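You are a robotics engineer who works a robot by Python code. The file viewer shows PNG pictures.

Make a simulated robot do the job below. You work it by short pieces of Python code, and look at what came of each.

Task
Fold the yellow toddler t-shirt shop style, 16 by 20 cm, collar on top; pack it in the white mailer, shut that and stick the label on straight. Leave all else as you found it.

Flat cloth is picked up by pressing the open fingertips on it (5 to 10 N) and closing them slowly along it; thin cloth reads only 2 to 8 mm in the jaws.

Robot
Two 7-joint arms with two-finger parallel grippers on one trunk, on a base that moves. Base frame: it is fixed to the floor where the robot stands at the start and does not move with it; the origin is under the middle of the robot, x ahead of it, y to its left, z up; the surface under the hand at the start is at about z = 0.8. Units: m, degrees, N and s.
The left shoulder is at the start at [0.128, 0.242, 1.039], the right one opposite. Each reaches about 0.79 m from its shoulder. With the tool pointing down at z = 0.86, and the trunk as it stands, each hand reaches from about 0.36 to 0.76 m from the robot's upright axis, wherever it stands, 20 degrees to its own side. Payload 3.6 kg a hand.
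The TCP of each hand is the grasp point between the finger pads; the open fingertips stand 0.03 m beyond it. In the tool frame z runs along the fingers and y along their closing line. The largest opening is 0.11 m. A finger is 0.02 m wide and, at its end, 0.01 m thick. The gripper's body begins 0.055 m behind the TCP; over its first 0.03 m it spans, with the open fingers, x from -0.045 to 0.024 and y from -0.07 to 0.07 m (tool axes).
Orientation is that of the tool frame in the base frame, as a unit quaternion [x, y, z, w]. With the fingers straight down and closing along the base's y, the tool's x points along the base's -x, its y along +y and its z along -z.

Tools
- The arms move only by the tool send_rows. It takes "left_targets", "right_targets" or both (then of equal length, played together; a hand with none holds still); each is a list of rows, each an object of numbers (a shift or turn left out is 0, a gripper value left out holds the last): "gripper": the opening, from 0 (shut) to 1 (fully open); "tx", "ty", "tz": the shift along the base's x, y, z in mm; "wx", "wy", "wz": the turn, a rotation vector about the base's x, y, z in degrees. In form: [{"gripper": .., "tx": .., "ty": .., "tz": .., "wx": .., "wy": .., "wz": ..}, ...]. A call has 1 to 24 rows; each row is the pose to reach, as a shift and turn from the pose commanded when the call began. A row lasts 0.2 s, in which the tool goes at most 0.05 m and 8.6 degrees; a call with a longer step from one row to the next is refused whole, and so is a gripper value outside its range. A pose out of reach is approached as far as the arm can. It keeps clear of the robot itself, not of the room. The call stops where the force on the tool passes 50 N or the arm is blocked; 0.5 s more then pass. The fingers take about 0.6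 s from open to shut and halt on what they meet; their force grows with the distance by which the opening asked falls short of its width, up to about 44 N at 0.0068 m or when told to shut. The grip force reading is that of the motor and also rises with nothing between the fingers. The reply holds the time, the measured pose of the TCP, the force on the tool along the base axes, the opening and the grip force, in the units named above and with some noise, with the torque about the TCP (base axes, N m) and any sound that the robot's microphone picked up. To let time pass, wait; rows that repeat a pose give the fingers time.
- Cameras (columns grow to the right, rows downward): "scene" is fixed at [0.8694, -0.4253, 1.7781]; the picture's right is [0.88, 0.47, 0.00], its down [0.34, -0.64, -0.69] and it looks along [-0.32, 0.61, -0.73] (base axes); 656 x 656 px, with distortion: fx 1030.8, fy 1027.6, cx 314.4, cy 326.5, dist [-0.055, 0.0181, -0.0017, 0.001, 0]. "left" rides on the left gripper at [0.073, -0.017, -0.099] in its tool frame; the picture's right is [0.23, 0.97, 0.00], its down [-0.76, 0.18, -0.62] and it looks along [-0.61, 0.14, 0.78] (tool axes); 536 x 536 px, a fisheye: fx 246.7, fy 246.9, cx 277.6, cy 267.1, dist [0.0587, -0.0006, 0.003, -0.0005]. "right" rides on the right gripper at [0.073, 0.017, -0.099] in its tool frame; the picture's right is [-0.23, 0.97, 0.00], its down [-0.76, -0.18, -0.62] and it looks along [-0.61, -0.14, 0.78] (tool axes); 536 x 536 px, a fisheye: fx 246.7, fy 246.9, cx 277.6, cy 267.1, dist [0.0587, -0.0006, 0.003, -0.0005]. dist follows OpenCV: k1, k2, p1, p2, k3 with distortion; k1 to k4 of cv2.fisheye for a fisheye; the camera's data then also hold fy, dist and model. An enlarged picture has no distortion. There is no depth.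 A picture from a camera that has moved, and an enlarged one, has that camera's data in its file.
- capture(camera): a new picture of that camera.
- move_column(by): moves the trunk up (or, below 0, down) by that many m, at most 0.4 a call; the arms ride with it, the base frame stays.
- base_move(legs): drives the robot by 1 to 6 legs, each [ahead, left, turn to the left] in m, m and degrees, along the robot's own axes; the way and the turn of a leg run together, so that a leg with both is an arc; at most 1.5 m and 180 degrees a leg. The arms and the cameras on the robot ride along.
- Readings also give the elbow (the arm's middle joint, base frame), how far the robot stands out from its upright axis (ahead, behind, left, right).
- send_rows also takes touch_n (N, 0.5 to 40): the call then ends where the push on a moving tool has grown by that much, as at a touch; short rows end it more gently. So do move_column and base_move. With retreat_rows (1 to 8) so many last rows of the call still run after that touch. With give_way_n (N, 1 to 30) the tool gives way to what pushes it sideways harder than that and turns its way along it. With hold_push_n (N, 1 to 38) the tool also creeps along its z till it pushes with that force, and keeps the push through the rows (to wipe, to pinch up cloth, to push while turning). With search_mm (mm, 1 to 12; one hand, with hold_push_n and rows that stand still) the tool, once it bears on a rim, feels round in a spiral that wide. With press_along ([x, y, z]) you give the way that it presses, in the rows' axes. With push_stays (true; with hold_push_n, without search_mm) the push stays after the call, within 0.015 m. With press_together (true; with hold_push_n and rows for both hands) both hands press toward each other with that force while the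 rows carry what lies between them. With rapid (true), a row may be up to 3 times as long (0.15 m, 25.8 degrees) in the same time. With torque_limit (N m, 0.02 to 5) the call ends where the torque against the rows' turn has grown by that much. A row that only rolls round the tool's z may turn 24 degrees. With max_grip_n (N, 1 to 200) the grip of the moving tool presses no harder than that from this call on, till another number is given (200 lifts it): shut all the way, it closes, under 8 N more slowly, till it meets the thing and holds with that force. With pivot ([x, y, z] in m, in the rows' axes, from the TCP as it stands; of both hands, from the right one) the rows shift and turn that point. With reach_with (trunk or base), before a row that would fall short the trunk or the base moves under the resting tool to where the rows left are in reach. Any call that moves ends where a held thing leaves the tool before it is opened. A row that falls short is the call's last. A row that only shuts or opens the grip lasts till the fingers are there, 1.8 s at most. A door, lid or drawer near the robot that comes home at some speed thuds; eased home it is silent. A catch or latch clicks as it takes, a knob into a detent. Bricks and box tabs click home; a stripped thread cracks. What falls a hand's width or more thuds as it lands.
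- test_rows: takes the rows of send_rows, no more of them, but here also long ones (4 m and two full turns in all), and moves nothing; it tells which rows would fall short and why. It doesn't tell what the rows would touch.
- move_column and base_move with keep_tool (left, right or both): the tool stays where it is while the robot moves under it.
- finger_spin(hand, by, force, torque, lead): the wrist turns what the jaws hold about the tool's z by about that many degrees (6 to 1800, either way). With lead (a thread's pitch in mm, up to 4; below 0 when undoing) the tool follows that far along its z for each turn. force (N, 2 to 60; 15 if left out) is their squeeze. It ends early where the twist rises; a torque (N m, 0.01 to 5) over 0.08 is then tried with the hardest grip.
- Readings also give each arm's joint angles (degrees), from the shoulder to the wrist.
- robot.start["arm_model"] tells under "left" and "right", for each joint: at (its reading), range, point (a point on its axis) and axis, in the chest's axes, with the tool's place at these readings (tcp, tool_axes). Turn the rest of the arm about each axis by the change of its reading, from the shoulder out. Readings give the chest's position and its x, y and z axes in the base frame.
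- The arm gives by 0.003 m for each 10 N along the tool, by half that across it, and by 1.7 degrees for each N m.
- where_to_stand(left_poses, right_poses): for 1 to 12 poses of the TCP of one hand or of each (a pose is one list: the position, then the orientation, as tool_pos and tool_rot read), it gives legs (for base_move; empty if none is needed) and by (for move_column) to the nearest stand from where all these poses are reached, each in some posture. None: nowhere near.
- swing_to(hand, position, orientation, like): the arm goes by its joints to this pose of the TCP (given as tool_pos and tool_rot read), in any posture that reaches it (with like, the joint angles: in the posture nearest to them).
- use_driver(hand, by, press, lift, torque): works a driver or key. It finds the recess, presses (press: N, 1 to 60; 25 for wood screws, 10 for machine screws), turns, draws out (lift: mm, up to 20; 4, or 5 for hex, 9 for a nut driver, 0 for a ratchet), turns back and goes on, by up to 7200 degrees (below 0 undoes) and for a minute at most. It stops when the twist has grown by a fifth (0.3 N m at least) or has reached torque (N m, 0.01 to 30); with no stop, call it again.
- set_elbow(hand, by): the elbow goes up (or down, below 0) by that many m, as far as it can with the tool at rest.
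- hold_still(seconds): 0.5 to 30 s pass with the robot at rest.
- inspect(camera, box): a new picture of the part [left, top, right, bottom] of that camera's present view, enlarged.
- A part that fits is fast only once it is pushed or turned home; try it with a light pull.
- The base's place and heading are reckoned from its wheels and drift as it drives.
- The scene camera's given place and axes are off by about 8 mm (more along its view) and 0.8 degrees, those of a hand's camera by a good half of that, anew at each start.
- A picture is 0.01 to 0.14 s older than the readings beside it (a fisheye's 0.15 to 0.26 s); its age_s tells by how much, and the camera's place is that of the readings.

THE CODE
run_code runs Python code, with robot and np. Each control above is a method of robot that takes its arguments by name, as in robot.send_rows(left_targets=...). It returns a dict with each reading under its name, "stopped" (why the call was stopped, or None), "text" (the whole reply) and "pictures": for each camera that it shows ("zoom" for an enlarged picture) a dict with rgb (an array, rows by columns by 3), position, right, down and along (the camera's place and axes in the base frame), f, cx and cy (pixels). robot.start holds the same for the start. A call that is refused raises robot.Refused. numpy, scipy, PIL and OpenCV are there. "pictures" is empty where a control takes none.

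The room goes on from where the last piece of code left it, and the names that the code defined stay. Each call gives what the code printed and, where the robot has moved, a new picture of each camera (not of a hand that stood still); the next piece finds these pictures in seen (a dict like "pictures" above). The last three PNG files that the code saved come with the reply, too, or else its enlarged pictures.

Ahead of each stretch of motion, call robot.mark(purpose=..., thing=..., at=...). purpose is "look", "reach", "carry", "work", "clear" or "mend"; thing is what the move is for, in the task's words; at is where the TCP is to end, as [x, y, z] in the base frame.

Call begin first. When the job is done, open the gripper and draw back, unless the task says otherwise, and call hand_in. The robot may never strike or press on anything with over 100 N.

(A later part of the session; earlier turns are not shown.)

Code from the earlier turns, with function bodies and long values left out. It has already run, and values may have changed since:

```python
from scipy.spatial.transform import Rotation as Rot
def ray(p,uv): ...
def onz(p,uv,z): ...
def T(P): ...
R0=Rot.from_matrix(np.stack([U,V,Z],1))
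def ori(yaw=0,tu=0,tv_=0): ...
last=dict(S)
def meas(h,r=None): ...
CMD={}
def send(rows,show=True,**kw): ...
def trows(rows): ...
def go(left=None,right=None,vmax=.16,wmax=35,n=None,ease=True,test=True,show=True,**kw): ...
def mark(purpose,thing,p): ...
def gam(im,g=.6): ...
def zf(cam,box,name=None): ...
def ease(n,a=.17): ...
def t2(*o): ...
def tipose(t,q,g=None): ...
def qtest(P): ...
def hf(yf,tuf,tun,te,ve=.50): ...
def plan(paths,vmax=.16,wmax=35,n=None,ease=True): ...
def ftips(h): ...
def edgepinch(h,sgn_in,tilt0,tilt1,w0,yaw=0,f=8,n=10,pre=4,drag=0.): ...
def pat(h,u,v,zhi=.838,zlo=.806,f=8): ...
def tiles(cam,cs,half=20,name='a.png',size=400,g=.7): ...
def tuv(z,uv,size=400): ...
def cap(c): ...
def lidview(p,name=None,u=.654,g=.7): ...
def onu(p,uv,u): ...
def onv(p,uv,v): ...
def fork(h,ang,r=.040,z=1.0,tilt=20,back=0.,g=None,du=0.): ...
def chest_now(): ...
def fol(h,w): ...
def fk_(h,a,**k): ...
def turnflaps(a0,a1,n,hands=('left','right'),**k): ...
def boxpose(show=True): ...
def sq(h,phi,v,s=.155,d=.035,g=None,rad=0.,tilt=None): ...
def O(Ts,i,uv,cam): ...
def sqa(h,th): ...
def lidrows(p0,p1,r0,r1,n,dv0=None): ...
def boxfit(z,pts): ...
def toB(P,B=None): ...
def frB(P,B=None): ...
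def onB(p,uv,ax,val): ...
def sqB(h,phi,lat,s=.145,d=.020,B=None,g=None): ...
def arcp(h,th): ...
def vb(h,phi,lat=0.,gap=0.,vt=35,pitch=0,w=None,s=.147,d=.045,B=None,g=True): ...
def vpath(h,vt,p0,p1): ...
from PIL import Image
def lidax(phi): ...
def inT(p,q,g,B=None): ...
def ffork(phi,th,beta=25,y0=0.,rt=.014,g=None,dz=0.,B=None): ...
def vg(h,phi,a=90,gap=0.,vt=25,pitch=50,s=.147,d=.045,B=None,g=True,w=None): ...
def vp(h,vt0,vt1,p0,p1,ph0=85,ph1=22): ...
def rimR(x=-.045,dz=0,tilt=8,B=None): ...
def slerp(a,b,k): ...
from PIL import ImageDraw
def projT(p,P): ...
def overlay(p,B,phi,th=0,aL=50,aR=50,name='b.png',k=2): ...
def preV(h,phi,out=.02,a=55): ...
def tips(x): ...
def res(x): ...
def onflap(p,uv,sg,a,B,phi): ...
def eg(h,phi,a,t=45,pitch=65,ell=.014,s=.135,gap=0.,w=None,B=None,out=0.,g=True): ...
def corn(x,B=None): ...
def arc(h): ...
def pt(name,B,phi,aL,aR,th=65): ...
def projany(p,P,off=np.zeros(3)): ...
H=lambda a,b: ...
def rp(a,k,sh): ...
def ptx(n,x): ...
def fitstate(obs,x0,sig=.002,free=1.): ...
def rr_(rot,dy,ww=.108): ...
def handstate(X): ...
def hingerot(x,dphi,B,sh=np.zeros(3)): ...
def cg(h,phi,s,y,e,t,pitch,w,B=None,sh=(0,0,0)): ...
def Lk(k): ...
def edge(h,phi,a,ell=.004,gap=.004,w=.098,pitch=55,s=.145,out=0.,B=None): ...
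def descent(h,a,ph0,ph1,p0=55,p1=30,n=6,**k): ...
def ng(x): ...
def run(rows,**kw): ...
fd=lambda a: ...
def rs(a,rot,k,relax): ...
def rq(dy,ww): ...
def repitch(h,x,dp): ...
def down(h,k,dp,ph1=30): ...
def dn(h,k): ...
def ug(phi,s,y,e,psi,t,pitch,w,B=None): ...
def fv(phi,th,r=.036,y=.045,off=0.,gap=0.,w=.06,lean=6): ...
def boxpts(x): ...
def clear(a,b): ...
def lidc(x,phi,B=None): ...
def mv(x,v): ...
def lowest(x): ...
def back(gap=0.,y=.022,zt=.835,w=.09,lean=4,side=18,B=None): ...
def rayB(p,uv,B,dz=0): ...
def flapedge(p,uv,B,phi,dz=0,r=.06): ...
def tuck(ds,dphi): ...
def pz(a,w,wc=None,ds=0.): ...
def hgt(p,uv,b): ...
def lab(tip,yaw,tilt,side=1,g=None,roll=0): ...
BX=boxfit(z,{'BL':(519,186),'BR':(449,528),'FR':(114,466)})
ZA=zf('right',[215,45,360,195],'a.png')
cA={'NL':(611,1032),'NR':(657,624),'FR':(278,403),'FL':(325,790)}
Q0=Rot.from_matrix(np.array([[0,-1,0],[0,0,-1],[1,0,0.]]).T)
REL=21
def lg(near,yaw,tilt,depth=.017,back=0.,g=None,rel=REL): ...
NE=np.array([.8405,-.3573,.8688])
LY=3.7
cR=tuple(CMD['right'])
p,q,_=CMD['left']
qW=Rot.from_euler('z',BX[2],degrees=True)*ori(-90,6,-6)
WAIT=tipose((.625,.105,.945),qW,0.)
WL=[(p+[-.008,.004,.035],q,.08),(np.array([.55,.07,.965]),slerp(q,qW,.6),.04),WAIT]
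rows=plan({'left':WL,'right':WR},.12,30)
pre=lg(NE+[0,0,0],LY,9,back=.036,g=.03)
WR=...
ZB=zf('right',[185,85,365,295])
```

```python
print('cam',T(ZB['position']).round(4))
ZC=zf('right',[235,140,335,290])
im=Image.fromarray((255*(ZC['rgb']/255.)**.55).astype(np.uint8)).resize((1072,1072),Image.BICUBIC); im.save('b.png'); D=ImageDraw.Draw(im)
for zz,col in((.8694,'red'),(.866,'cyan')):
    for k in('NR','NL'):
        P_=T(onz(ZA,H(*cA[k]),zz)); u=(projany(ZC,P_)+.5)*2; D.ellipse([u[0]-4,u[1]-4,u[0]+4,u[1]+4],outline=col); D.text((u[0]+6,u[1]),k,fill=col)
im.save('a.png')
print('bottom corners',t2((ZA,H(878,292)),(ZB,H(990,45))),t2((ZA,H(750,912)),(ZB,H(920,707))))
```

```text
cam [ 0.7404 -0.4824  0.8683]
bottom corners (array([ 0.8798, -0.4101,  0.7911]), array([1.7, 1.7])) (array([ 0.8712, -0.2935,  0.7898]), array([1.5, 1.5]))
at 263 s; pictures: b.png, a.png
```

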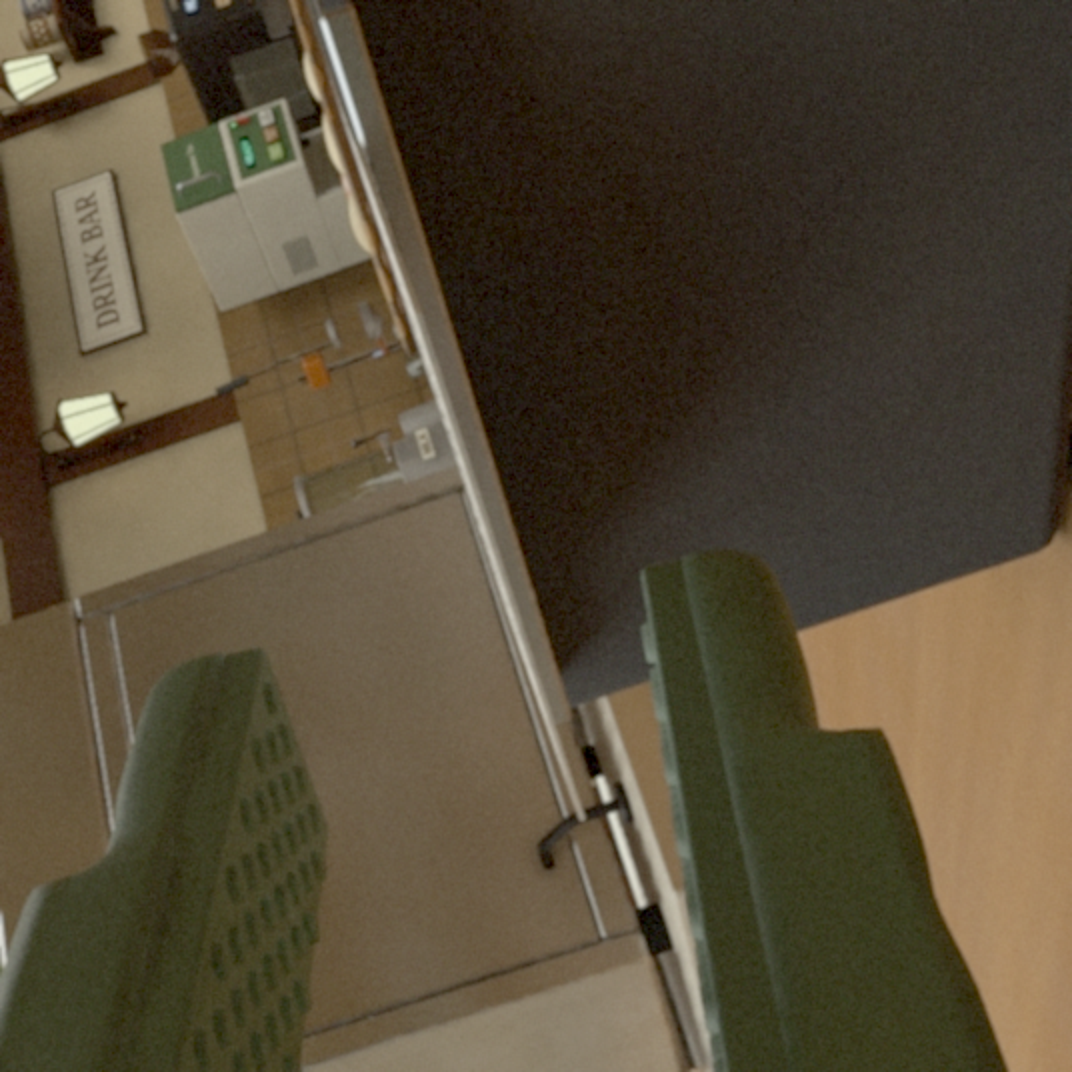

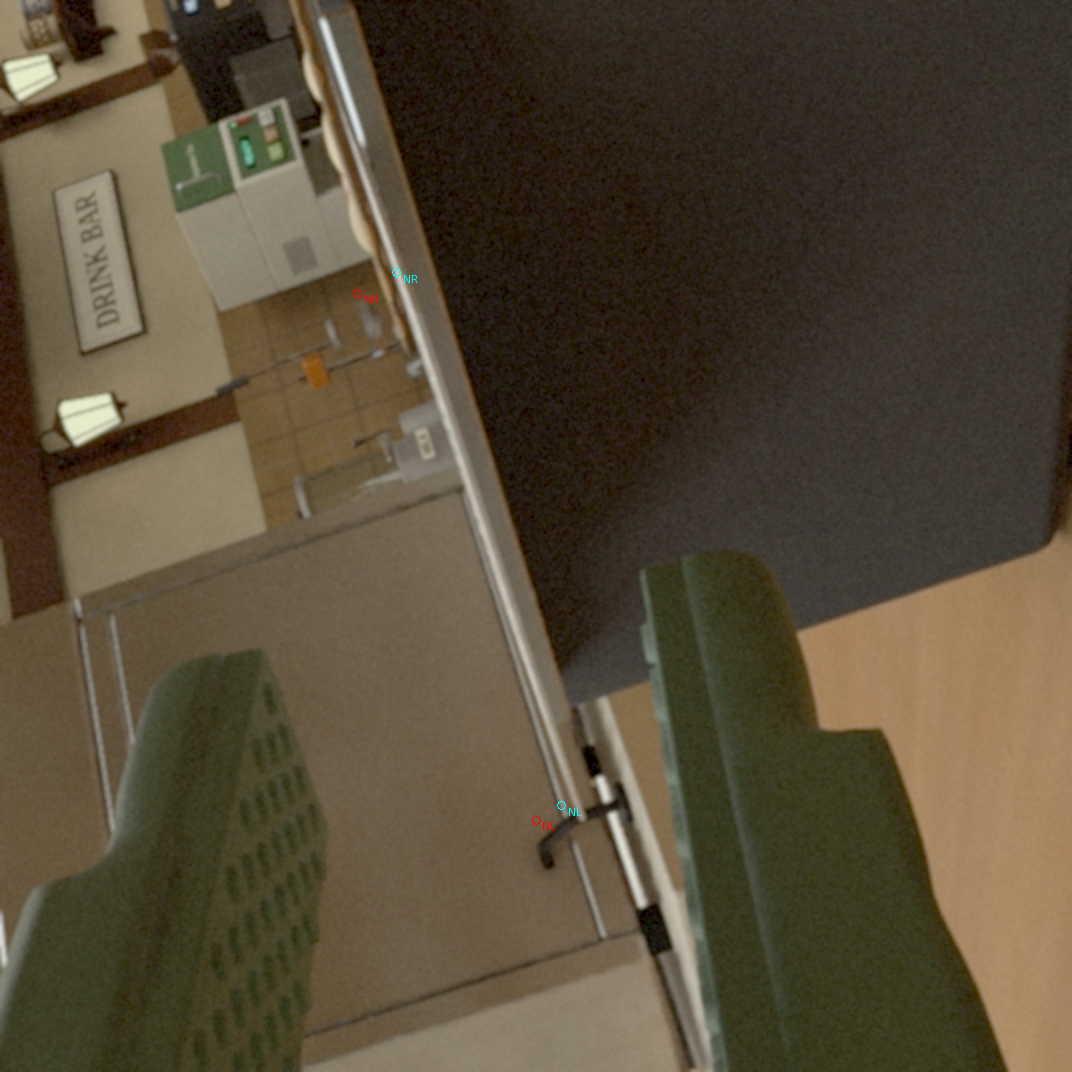

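```python
NE=np.array([.8437,-.354,.8683]); LY=4.0
G=lg(NE,LY,6.5,g=.012)
mid=lg(NE,LY,7.5,back=.015,g=.026)
print(qtest({'right':[mid,G]}))
mark('reach','label',G[0])
r=go(right=[mid,G],vmax=.05)
ZC=zf('right',[235,140,335,290])
im=Image.fromarray((255*(ZC['rgb']/255.)**.55).astype(np.uint8)).resize((1072,1072),Image.BICUBIC); D=ImageDraw.Draw(im)
p,q=meas('right'); w=last['right_width']
for sy in(-1,1): D.line([tuple((projany(ZC,p+q.apply([x,sy*w/2,zz]))+.5)*2) for x,zz in((-.0095,0),(-.0095,.03),(.0095,.03),(.0095,0))],fill='red')
for k in('NR','NL'):
    u=(projany(ZC,T(onz(ZA,H(*cA[k]),.8655)))+.5)*2; D.ellipse([u[0]-4,u[1]-4,u[0]+4,u[1]+4],outline='cyan')
im.save('a.png'); print(last['right_joint angles'])
```

```text
every row is in reach
t=265.0 stop=None
  L p=[0.6223 0.1083 0.974 ] z=[ 0.1  -0.11 -0.99] y=[ 0.99 -0.04  0.11] F=[ 0.1 -0.3  0.2] w=0.0000 gf=34.2
  R p=[ 0.8332 -0.3618  0.8698] z=[ 0.9   0.43 -0.11] y=[-0.11 -0.01 -0.99] F=[ 0.9 -0.5  4.5] w=0.0115 gf=0.1
  | right joints allow a turn about the tool's z of: [220.0, -170.0]
[75.6, 30.7, -35.0, 38.5, -64.0, 35.8, 1.3]
at 265 s; pictures: scene, right, a.png
```

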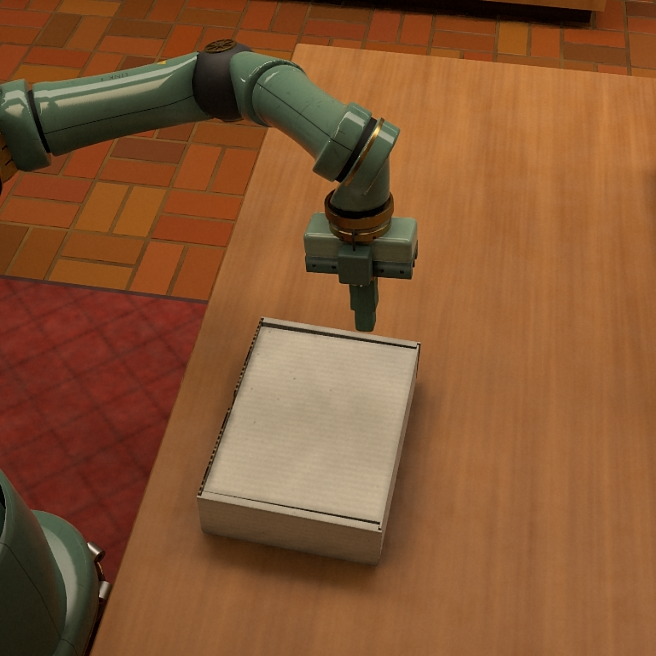

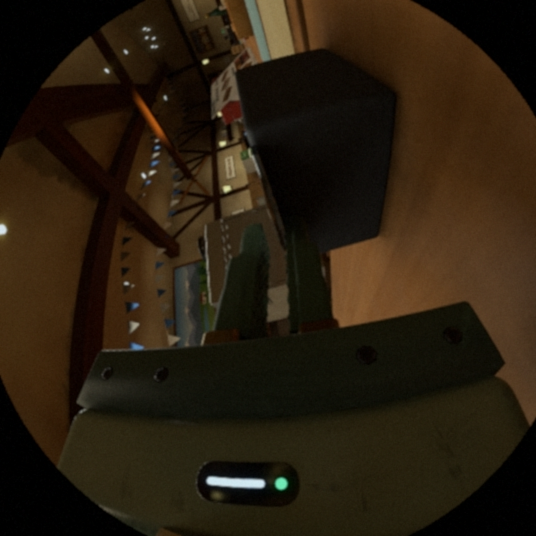

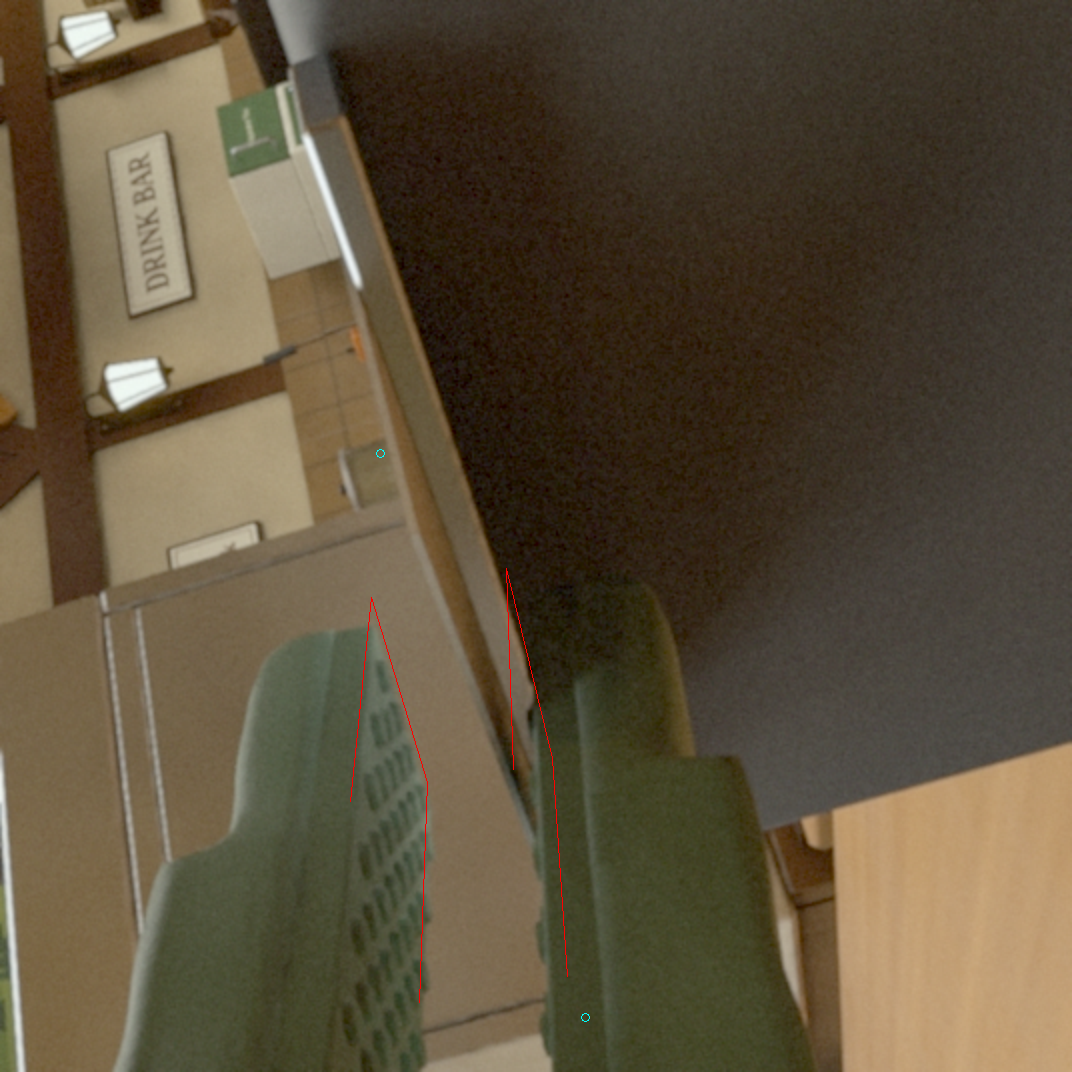

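```python
PLc=t2((ZA,H(577,473)),(ZB,H(467,366)),(ZC,H(343,118))); print('plate corner',PLc)
NRc=t2((ZA,H(657,624)),(ZC,H(412,540))); print('NR',NRc)
e1=np.array([np.cos(np.radians(LY)),np.sin(np.radians(LY)),0]); e2=np.array([-e1[1],e1[0],0])
for x in(-.0095,.0095):
    c=p+q.apply([x,w/2,.03]); print('tip corner',c.round(4),'to plate %.4f'%((PLc[0]-c)@e1),'overlap %.4f'%((c-NRc[0])@e1),'from right edge %.4f'%((c-NRc[0])@e2))
# the tips as the camera really shows them
for uv,x in(((367,627),.0095),((436,812),-.0095)):
    cc=T(ZC['position']); d=T(ZC['position']+ray(ZC,H(*uv)))-cc; ax=q.apply([1,0,0]); t_=((p-cc)@ax+x)/(d@ax)
    c=cc+d*t_; print('seen upper tip',q.inv().apply(c-p).round(4),'to plate %.4f'%((PLc[0]-c)@e1))
```

```text
plate corner (array([ 0.8695, -0.4002,  0.8628]), array([3.4, 0.8, 2.6]))
NR (array([ 0.8436, -0.3912,  0.8659]), array([2.6, 2.6]))
tip corner [ 0.8554 -0.3404  0.8613] to plate 0.0099 overlap 0.0154 from right edge 0.0498
tip corner [ 0.8635 -0.3576  0.8605] to plate 0.0030 overlap 0.0222 from right edge 0.0321
seen upper tip [ 0.0095 -0.0058  0.0249] to plate 0.0065
seen upper tip [-0.0095 -0.0048  0.025 ] to plate 0.0133
at 265 s; pictures: none, as the robot has not moved
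```

```python
p0,q0,_=CMD['right']
mark('work','label',p0+[-.012,0,.02])
r=send({'right':[(p0,q0,0.)]*2})
print(r['text'][-200:] if 'sound' in r['text'] else '')
R_=[(p0+np.array([-.012,-.001,.02])*k,q0,0.) for k in(.15,.35,.6,.85,1)]
r=send({'right':R_},touch_n=9)
print([l for l in r['text'].split('\n') if 'sound' in l or 'heard' in l]); print(R0.inv().apply(r['right_wrist_torque']).round(2))
ZC=zf('right',[185,60,385,290]); Image.fromarray((255*(ZC['rgb']/255.)**.6).astype(np.uint8)).resize((1072,1072),Image.BICUBIC).save('a.png')
```

```text
t=265.7 stop=None
  L p=[0.6223 0.1084 0.9739] z=[ 0.1  -0.11 -0.99] y=[ 0.99 -0.04  0.11] F=[ 0.  -0.3  0.2] w=0.0000 gf=33.8
  R p=[ 0.833  -0.3618  0.87  ] z=[ 0.9   0.42 -0.11] y=[-0.11 -0.01 -0.99] F=[ 3.3 -1.1  6.7] w=0.0001 gf=44.4
  | right joints allow a turn about the tool's z of: [220.0, -170.0]

t=267.1 stop=None
  L p=[0.6222 0.1083 0.9741] z=[ 0.1  -0.11 -0.99] y=[ 0.99 -0.04  0.11] F=[ 0.  -0.3  0.3] w=0.0000 gf=34.8
  R p=[ 0.8205 -0.3634  0.8893] z=[ 0.9   0.42 -0.11] y=[-0.12 -0.01 -0.99] F=[ 0.8 -0.6  4.4] w=0.0001 gf=44.6
  | right joints allow a turn about the tool's z of: [220.0, -190.0]
[]
[-0.23  0.59  0.11]
at 267 s; pictures: scene, right, a.png
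```

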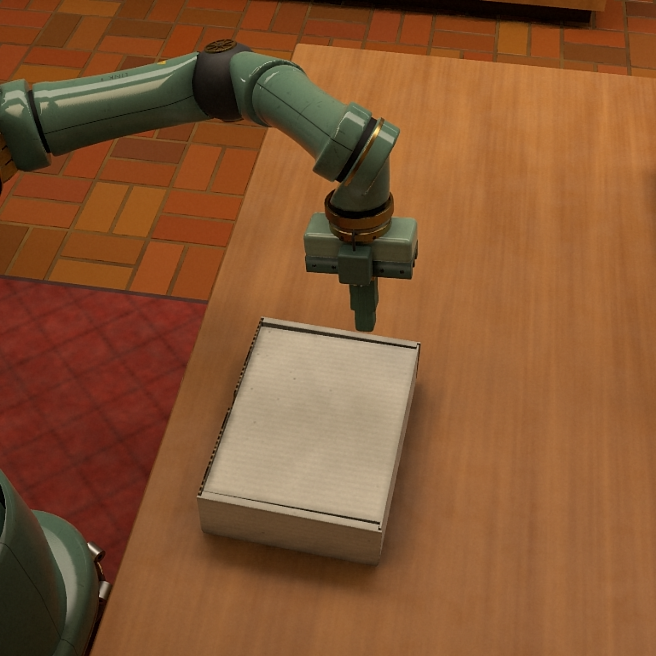

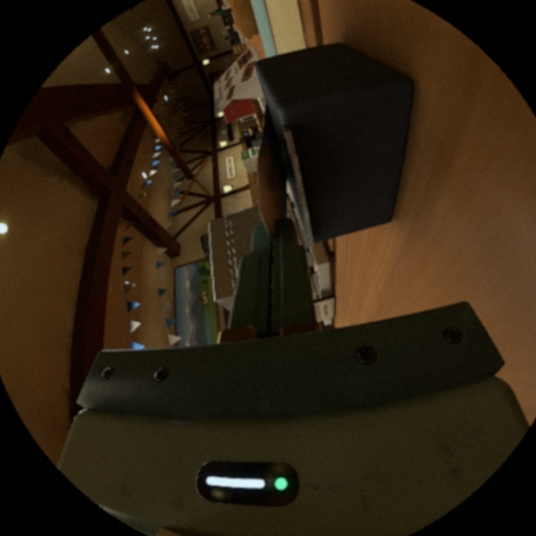

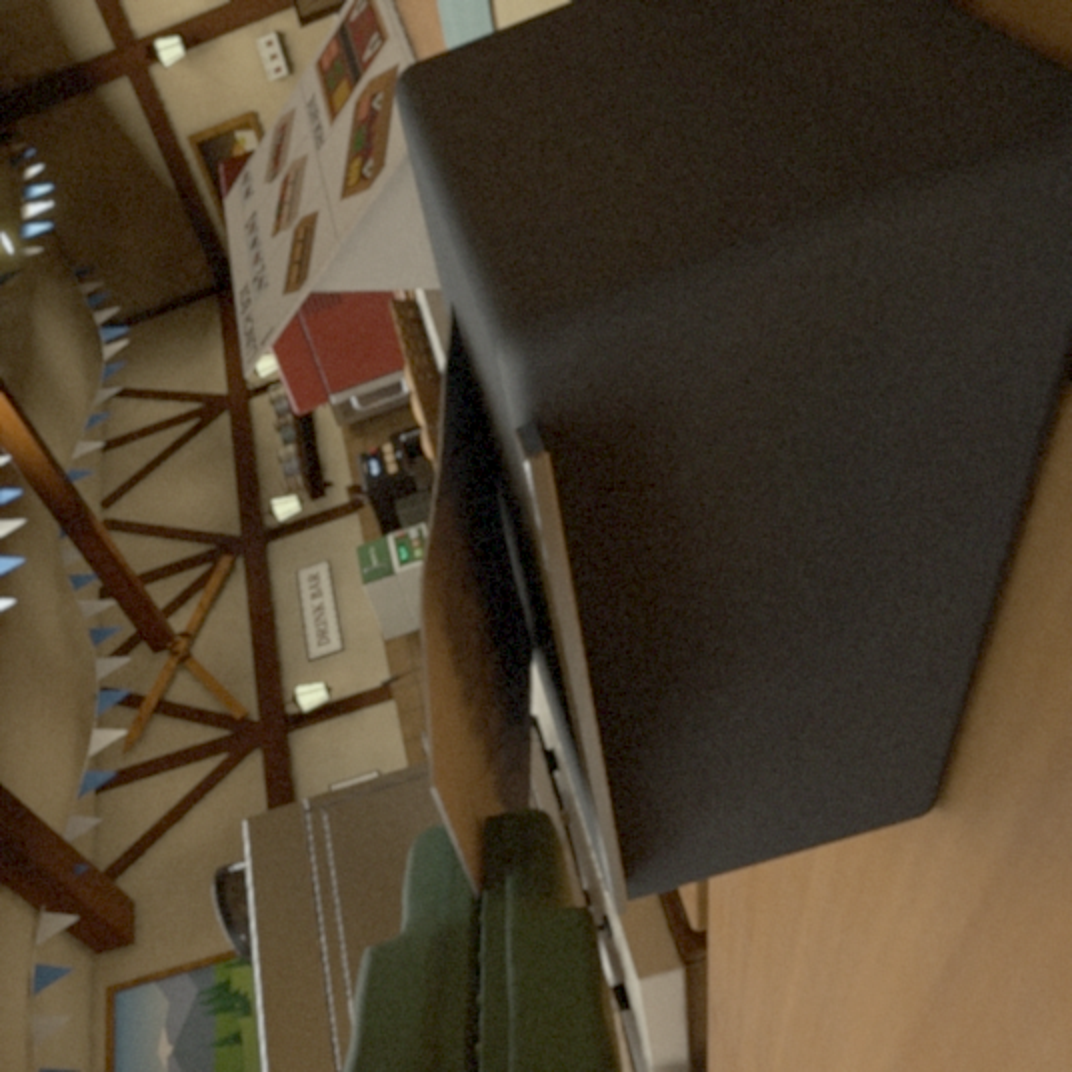

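```python
p0,q0,_=CMD['right']
q1=Rot.from_rotvec(np.radians(-5)*e2)*q0
R_=[(p0+np.array([-.022,.003,.04])*k,slerp(q0,q1,k),0.) for k in(.12,.3,.5,.7,.88,1)]
mark('carry','label',R_[-1][0])
r=send({'right':R_},touch_n=6)
ZC=zf('right',[185,60,385,290]); Image.fromarray((255*(ZC['rgb']/255.)**.6).astype(np.uint8)).resize((1072,1072),Image.BICUBIC).save('a.png')
```

```text
t=269.4 stop=None
  L p=[0.6222 0.1083 0.974 ] z=[ 0.1  -0.11 -0.99] y=[ 0.99 -0.04  0.11] F=[ 0.1 -0.1  0.3] w=0.0000 gf=34.3
  R p=[ 0.799  -0.36    0.9293] z=[ 0.91  0.42 -0.02] y=[-0.03  0.   -1.  ] F=[ 1.  -0.2  4.7] w=0.0001 gf=43.9
  | right joints allow a turn about the tool's z of: [240.0, -190.0]
at 269 s; pictures: scene, right, a.png
```

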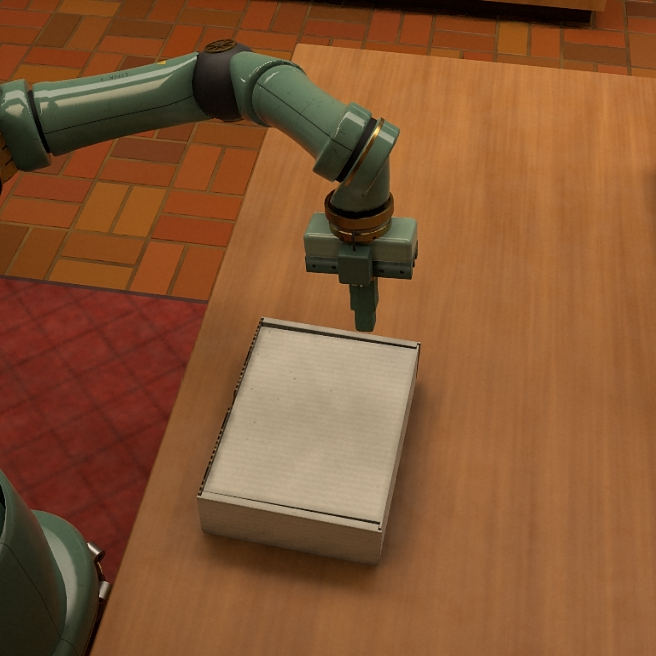

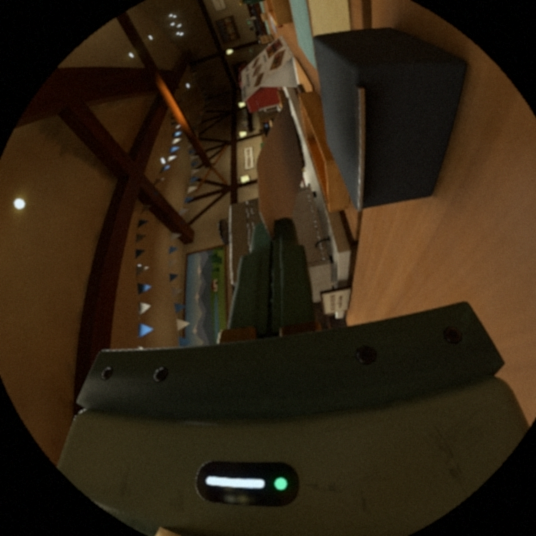

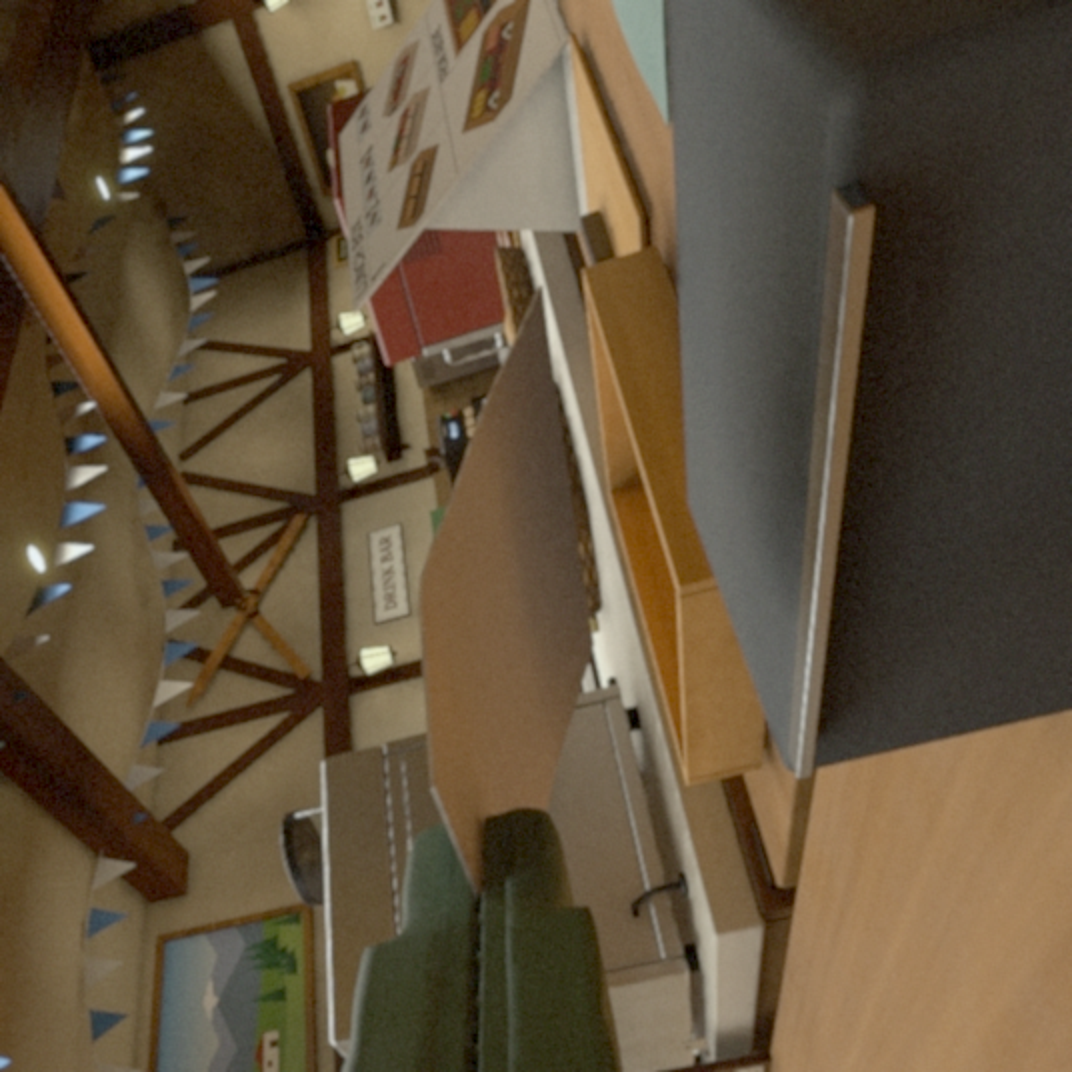

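```python
def onlid(h,tilt,dx=0.,dy=0.,dyaw=0.,g=0.,back=0.):
    return lg(frB((-.0595+dx,dy,.8685+h)),BX[2]+dyaw,tilt,depth=.0185,g=g,back=back)
HV_=onlid(.05,3,.002)
cR=tuple(CMD['right'])
WR=[(np.array([.725,-.295,.958]),slerp(cR[1],HV_[1],.3),0.),(np.array([.565,-.095,.958]),slerp(cR[1],HV_[1],.8),0.),HV_]
rows=plan({'right':WR},.17,30); print(len(rows['right']),trows(rows))
print(qtest({'right':WR+[onlid(.0135,6),onlid(.016,6,back=.035),onlid(.05,10,back=.05)]}))
def hitbox(x):
    P_=np.array([toB(t) for t in boxpts((x[0],x[1],x[2] or 0))]); d=np.maximum.reduce([np.abs(P_[:,0])-.098,np.abs(P_[:,1])-.134,P_[:,2]-.869]); return round(d.min(),4)
print([hitbox(x) for x in rows['right']],hitbox(onlid(.0135,6)))
```

```text
18 every row is in reach
every row is in reach
[np.float64(0.222), np.float64(0.2129), np.float64(0.1972), np.float64(0.177), np.float64(0.1554), np.float64(0.1327), np.float64(0.1091), np.float64(0.0848), np.float64(0.0739), np.float64(0.0563), np.float64(0.0294), np.float64(0.0169), np.float64(0.0149), np.float64(0.0073), np.float64(-0.0014), np.float64(0.0075), np.float64(0.0129), np.float64(0.0146)] -0.0013
at 269 s; pictures: scene
```

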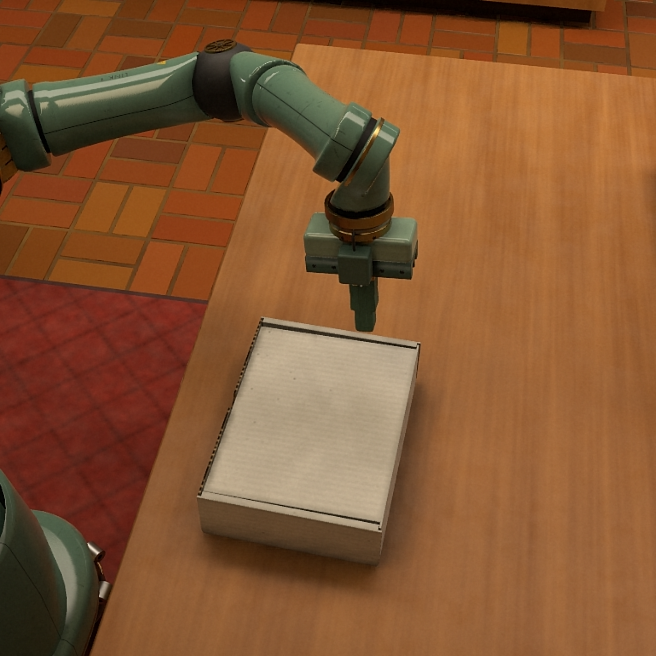

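```python
WR=[(np.array([.72,-.295,.962]),slerp(cR[1],HV_[1],.3),0.),(np.array([.548,-.11,.968]),slerp(cR[1],HV_[1],.8),0.),(HV_[0]+[.001,-.022,.024],HV_[1],0.),HV_]
rows=plan({'right':WR},.17,30); t=trows(rows); hb=[float(hitbox(x)) for x in rows['right']]; print(len(rows['right']),t,hb)
if 'every row' in t and min(hb)>.01:
    mark('carry','label',HV_[0])
    r=run(rows)
    z=zf('scene',[170,280,440,560],'c.png'); zl=zf('left',[100,50,380,330],'a.png'); zr=zf('right',[185,60,385,290],'b.png')
```

```text
19 every row is in reach [0.2224, 0.2142, 0.2003, 0.1818, 0.1621, 0.1416, 0.1207, 0.0993, 0.0826, 0.0766, 0.052, 0.0268, 0.0262, 0.0224, 0.0155, 0.0121, 0.0136, 0.0145, 0.0146]
t=273.6 stop=None
  L p=[0.622  0.1085 0.9744] z=[ 0.1  -0.11 -0.99] y=[ 0.99 -0.04  0.11] F=[ 0.2 -0.4  0.3] w=0.0000 gf=34.5
  R p=[0.5153 0.028  0.9188] z=[ 0.95  0.32 -0.05] y=[-0.05  0.   -1.  ] F=[ 0.6 -0.2  4.3] w=0.0001 gf=43.9
  | right joints allow a turn about the tool's z of: [220.0, -280.0]
at 274 s; pictures: scene, right, c.png, a.png, b.png
```

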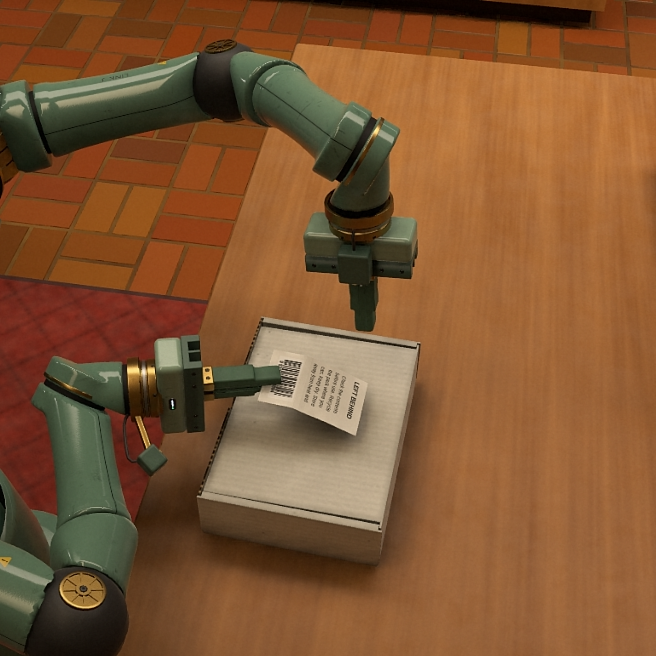

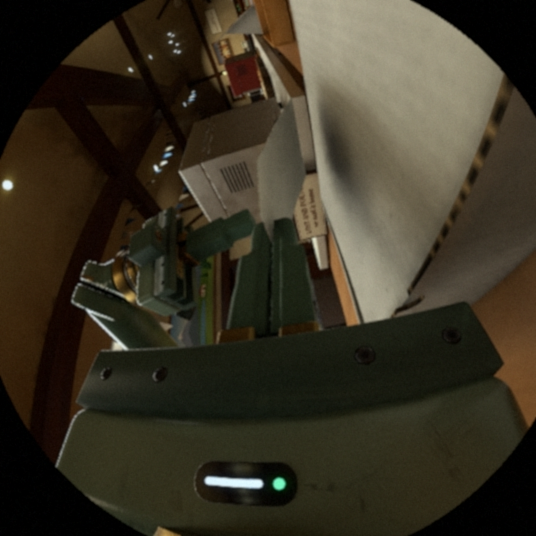

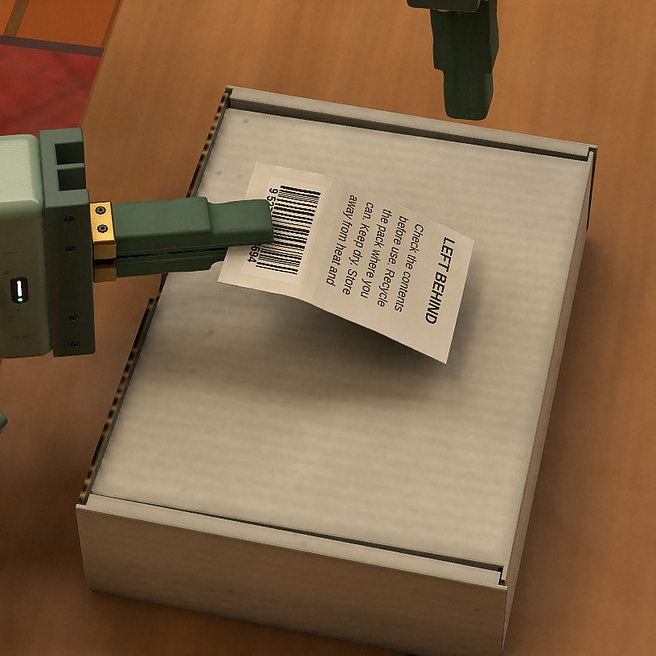

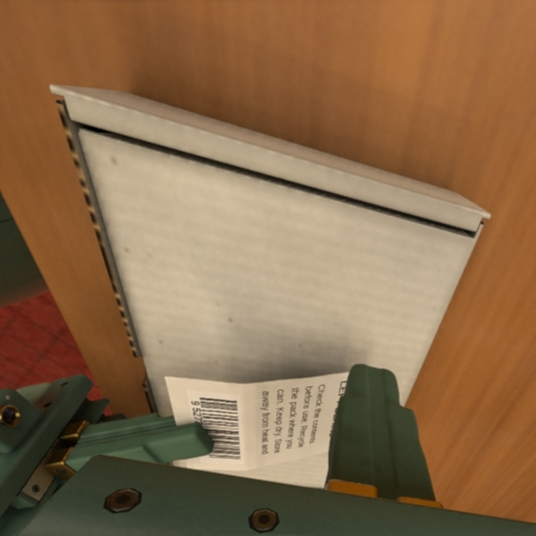

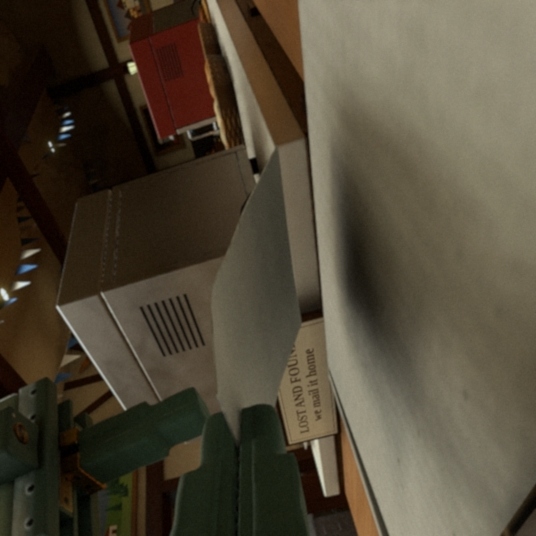

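```python
B5=boxfit(z,{'BL':(597,147),'BR':(507,587),'FR':(76,505),'FL':(227,86)})
z2=zf('scene',[250,335,380,450],'a.png')
Image.fromarray(z2['rgb']).resize((1312,1312),Image.BICUBIC).save('a.png')
```

```text
box centre [0.5828 0.033 ] yaw -2.6714395857268305 res [-0.1  0.3 -0.3 -0.6  0.6  0.  -0.1  0.3]
at 274 s; pictures: a.png
```

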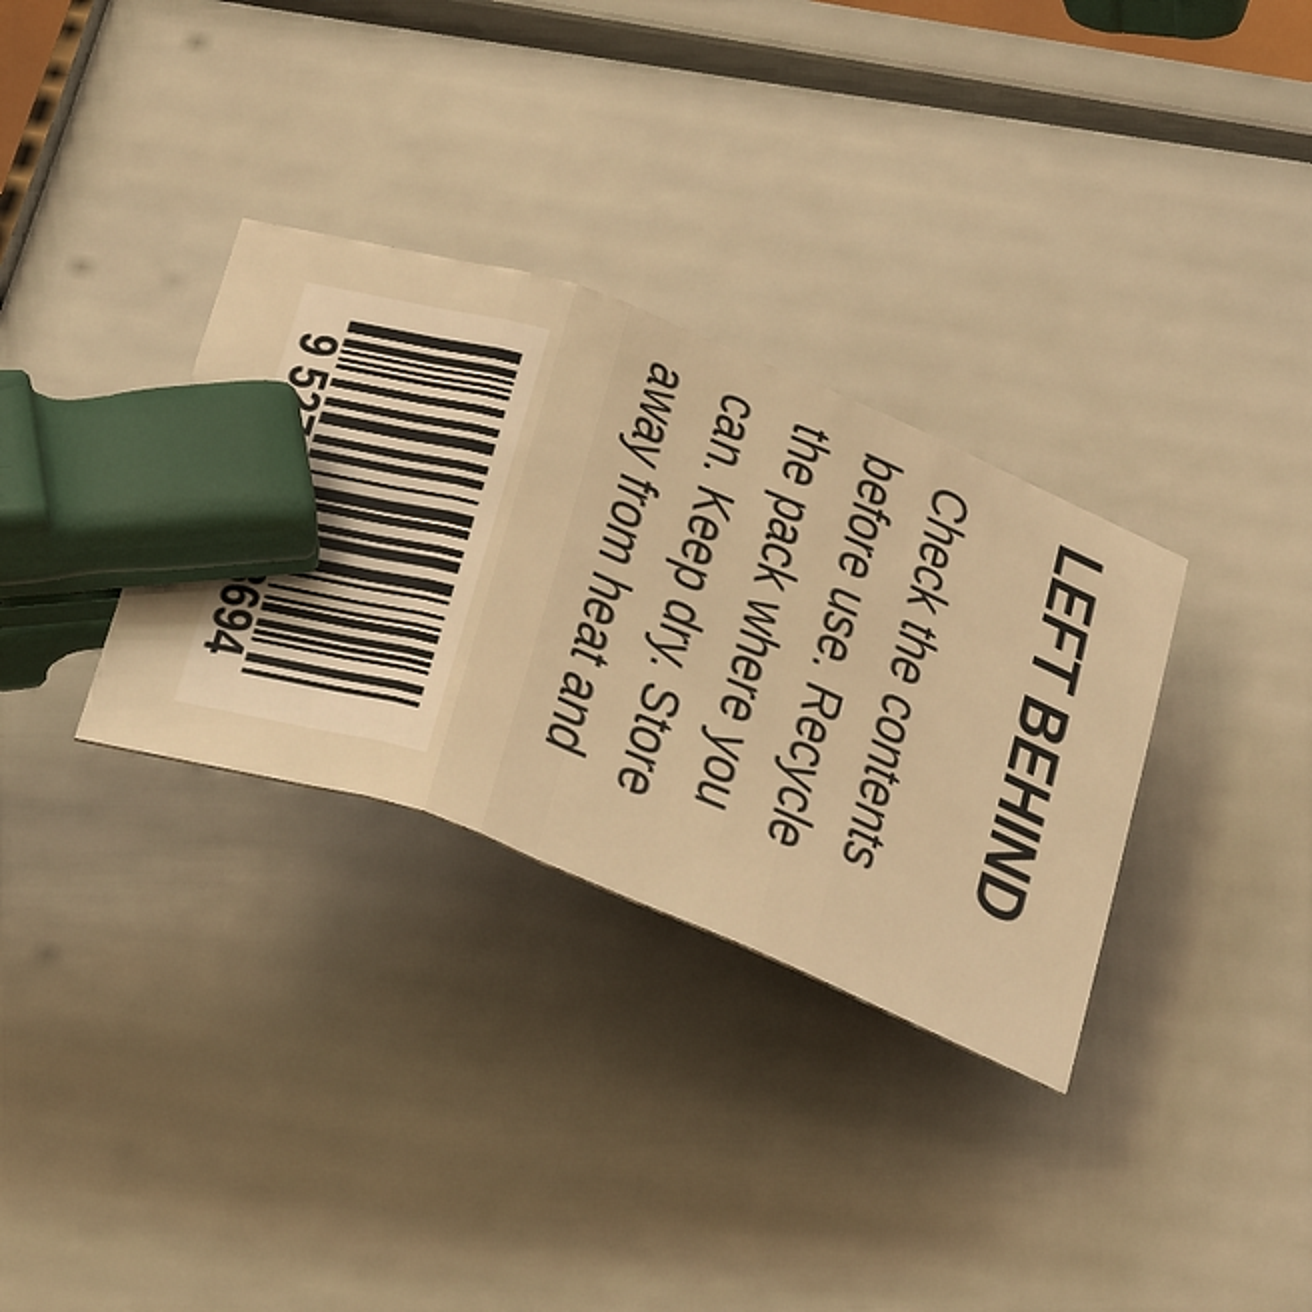

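```python
BX=B5.copy()
S_={'NL':(243,218),'NR':(75,740),'FL':(1188,560),'FR':(1067,1094),'KL':(576,282),'KR':(430,812)}
nl,e_=t2((z2,H(*S_['NL'])),(zl,(166,377))); print('NL',toB(nl).round(4),e_)
fr,e_=t2((z2,H(*S_['FR'])),(zr,(278,149))); print('FR',toB(fr).round(4),e_)
fl_,e_=t2((z2,H(*S_['FL'])),(zr,(300,327))); print('FL',toB(fl_).round(4),e_)
def onB_(k,zz): return toB(T(onz(z2,H(*S_[k]),zz)))
for zn,zk,zf_ in((.9185,.916,.893),(.921,.9185,.896)):
    Pp={k:onB_(k,{'N':zn,'K':zk,'F':zf_}[k[0]]) for k in S_}
    for a in'NKF':
        d=Pp[a+'L']-Pp[a+'R']; print(a,'mid',((Pp[a+'L']+Pp[a+'R'])/2).round(4),'heading %.2f'%np.degrees(np.arctan2(-d[0],d[1])),'width %.4f'%np.linalg.norm(d))
```

```text
NL [-0.0576  0.0413  0.9191] [0. 0.]
FR [ 0.0508 -0.0315  0.8844] [0.2 0.2]
FL [0.0497 0.0447 0.8851] [0.5 0.5]
N mid [-0.0574  0.0037  0.9185] heading 0.54 width 0.0762
K mid [-0.0193  0.0046  0.916 ] heading 1.17 width 0.0765
F mid [ 0.0513 -0.0003  0.893 ] heading 0.74 width 0.0756
N mid [-0.0568  0.0016  0.921 ] heading 0.54 width 0.0759
K mid [-0.0188  0.0026  0.9185] heading 1.17 width 0.0763
F mid [ 0.0517 -0.0027  0.896 ] heading 0.74 width 0.0753
at 274 s; pictures: none, as the robot has not moved
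```

```python
qP=Rot.from_euler('z',BX[2],degrees=True)*ori(-90,1,-1)
def pin(x,y,h): return tipose(frB((x,y,.868+h)),qP,0.)
print(qtest({'left':[pin(.04,0,.03),pin(.04,0,0),pin(0,0,0),pin(-.04,0,0)]}))
kw=dict(dy=-.004,dyaw=-.65)
WR=[onlid(.041,3,.0055,**kw),onlid(.0325,3.2,.006,**kw),onlid(.023,4.6,.0022,**kw),onlid(.0145,6,0.,**kw)]
cL=tuple(CMD['left'])
WL=[(cL[0]*.6+pin(.042,0,.07)[0]*.4,slerp(cL[1],qP,.4),0.),(cL[0]*.2+pin(.042,0,.06)[0]*.8,slerp(cL[1],qP,.8),0.),pin(.042,.002,.04),pin(.042,0,.016)]
rows=plan({'left':WL,'right':WR},.06,20,n=12); print(len(rows['left']),trows(rows))
for a,b in zip(rows['left'],rows['right']): print(toB(a[0]+a[1].apply([0,0,.03])).round(4),toB(b[0]+b[1].apply([0,0,.03])).round(4),hitbox(b),'%.3f'%clear((a[0],a[1],0),(b[0],b[1],0)))
```

```text
every row is in reach
12 every row is in reach
[0.0389 0.0711 0.9449] [-0.0386  0.0024  0.9167] 0.0139 0.084
[0.0393 0.0629 0.9445] [-0.0373  0.0008  0.9141] 0.0122 0.081
[0.0397 0.0519 0.9432] [-0.036  -0.0008  0.9108] 0.0111 0.076
[0.0402 0.0411 0.9416] [-0.0354 -0.0012  0.9076] 0.0106 0.073
[0.0407 0.0296 0.9386] [-0.0352 -0.0012  0.9047] 0.0104 0.070
[0.0412 0.0192 0.9342] [-0.035  -0.0012  0.9017] 0.0103 0.066
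[0.0415 0.0115 0.9281] [-0.0353 -0.0012  0.8982] 0.0107 0.064
[0.0418 0.0051 0.9179] [-0.0372 -0.0012  0.8939] 0.0116 0.063
[0.042  0.0018 0.9067] [-0.039  -0.0012  0.8895] 0.0082 0.064
[0.0421 0.0005 0.8956] [-0.0401 -0.0012  0.8853] 0.0039 0.065
[0.042 0.    0.887] [-0.0409 -0.0012  0.8821] 0.0007 0.066
[ 0.042 -0.     0.884] [-0.0411 -0.0012  0.8811] -0.0003 0.066
at 274 s; pictures: scene
```

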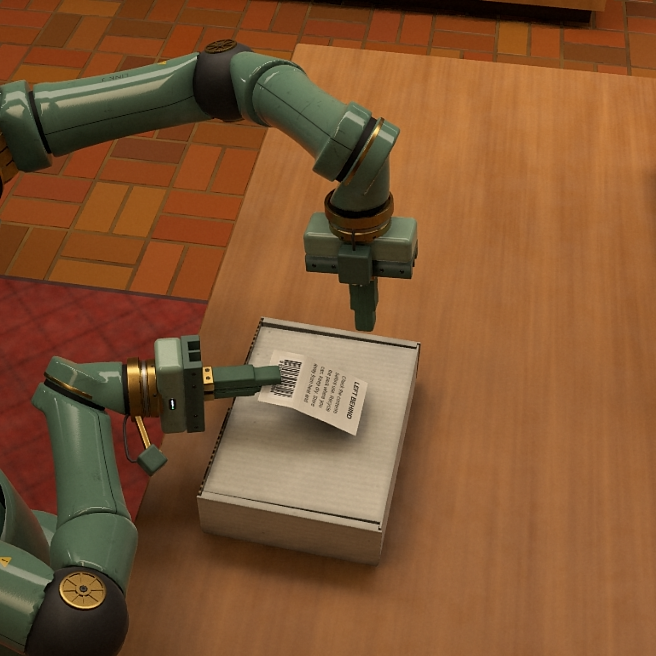

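```python
mark('carry','label',WR[-1][0])
r=run(rows)
z2=zf('scene',[245,345,385,465],'a.png'); Image.fromarray(z2['rgb']).resize((1312,1312),Image.BICUBIC).save('a.png'); zr=zf('right',[215,70,355,280],'b.png')
```

```text
t=276.5 stop=None
  L p=[0.624  0.0318 0.9135] z=[ 0.02 -0.02 -1.  ] y=[ 1.   -0.04  0.02] F=[-0.1 -0.4 -0.1] w=0.0000 gf=34.1
  R p=[0.5127 0.0247 0.8843] z=[ 0.95  0.31 -0.09] y=[-0.1  0.  -1. ] F=[ 1.  -0.1  4. ] w=0.0001 gf=44.3
  | left joints allow a turn about the tool's z of: [200.0, -200.0]
  | right joints allow a turn about the tool's z of: [220.0, -280.0]
at 276 s; pictures: scene, right, left, a.png, b.png
```

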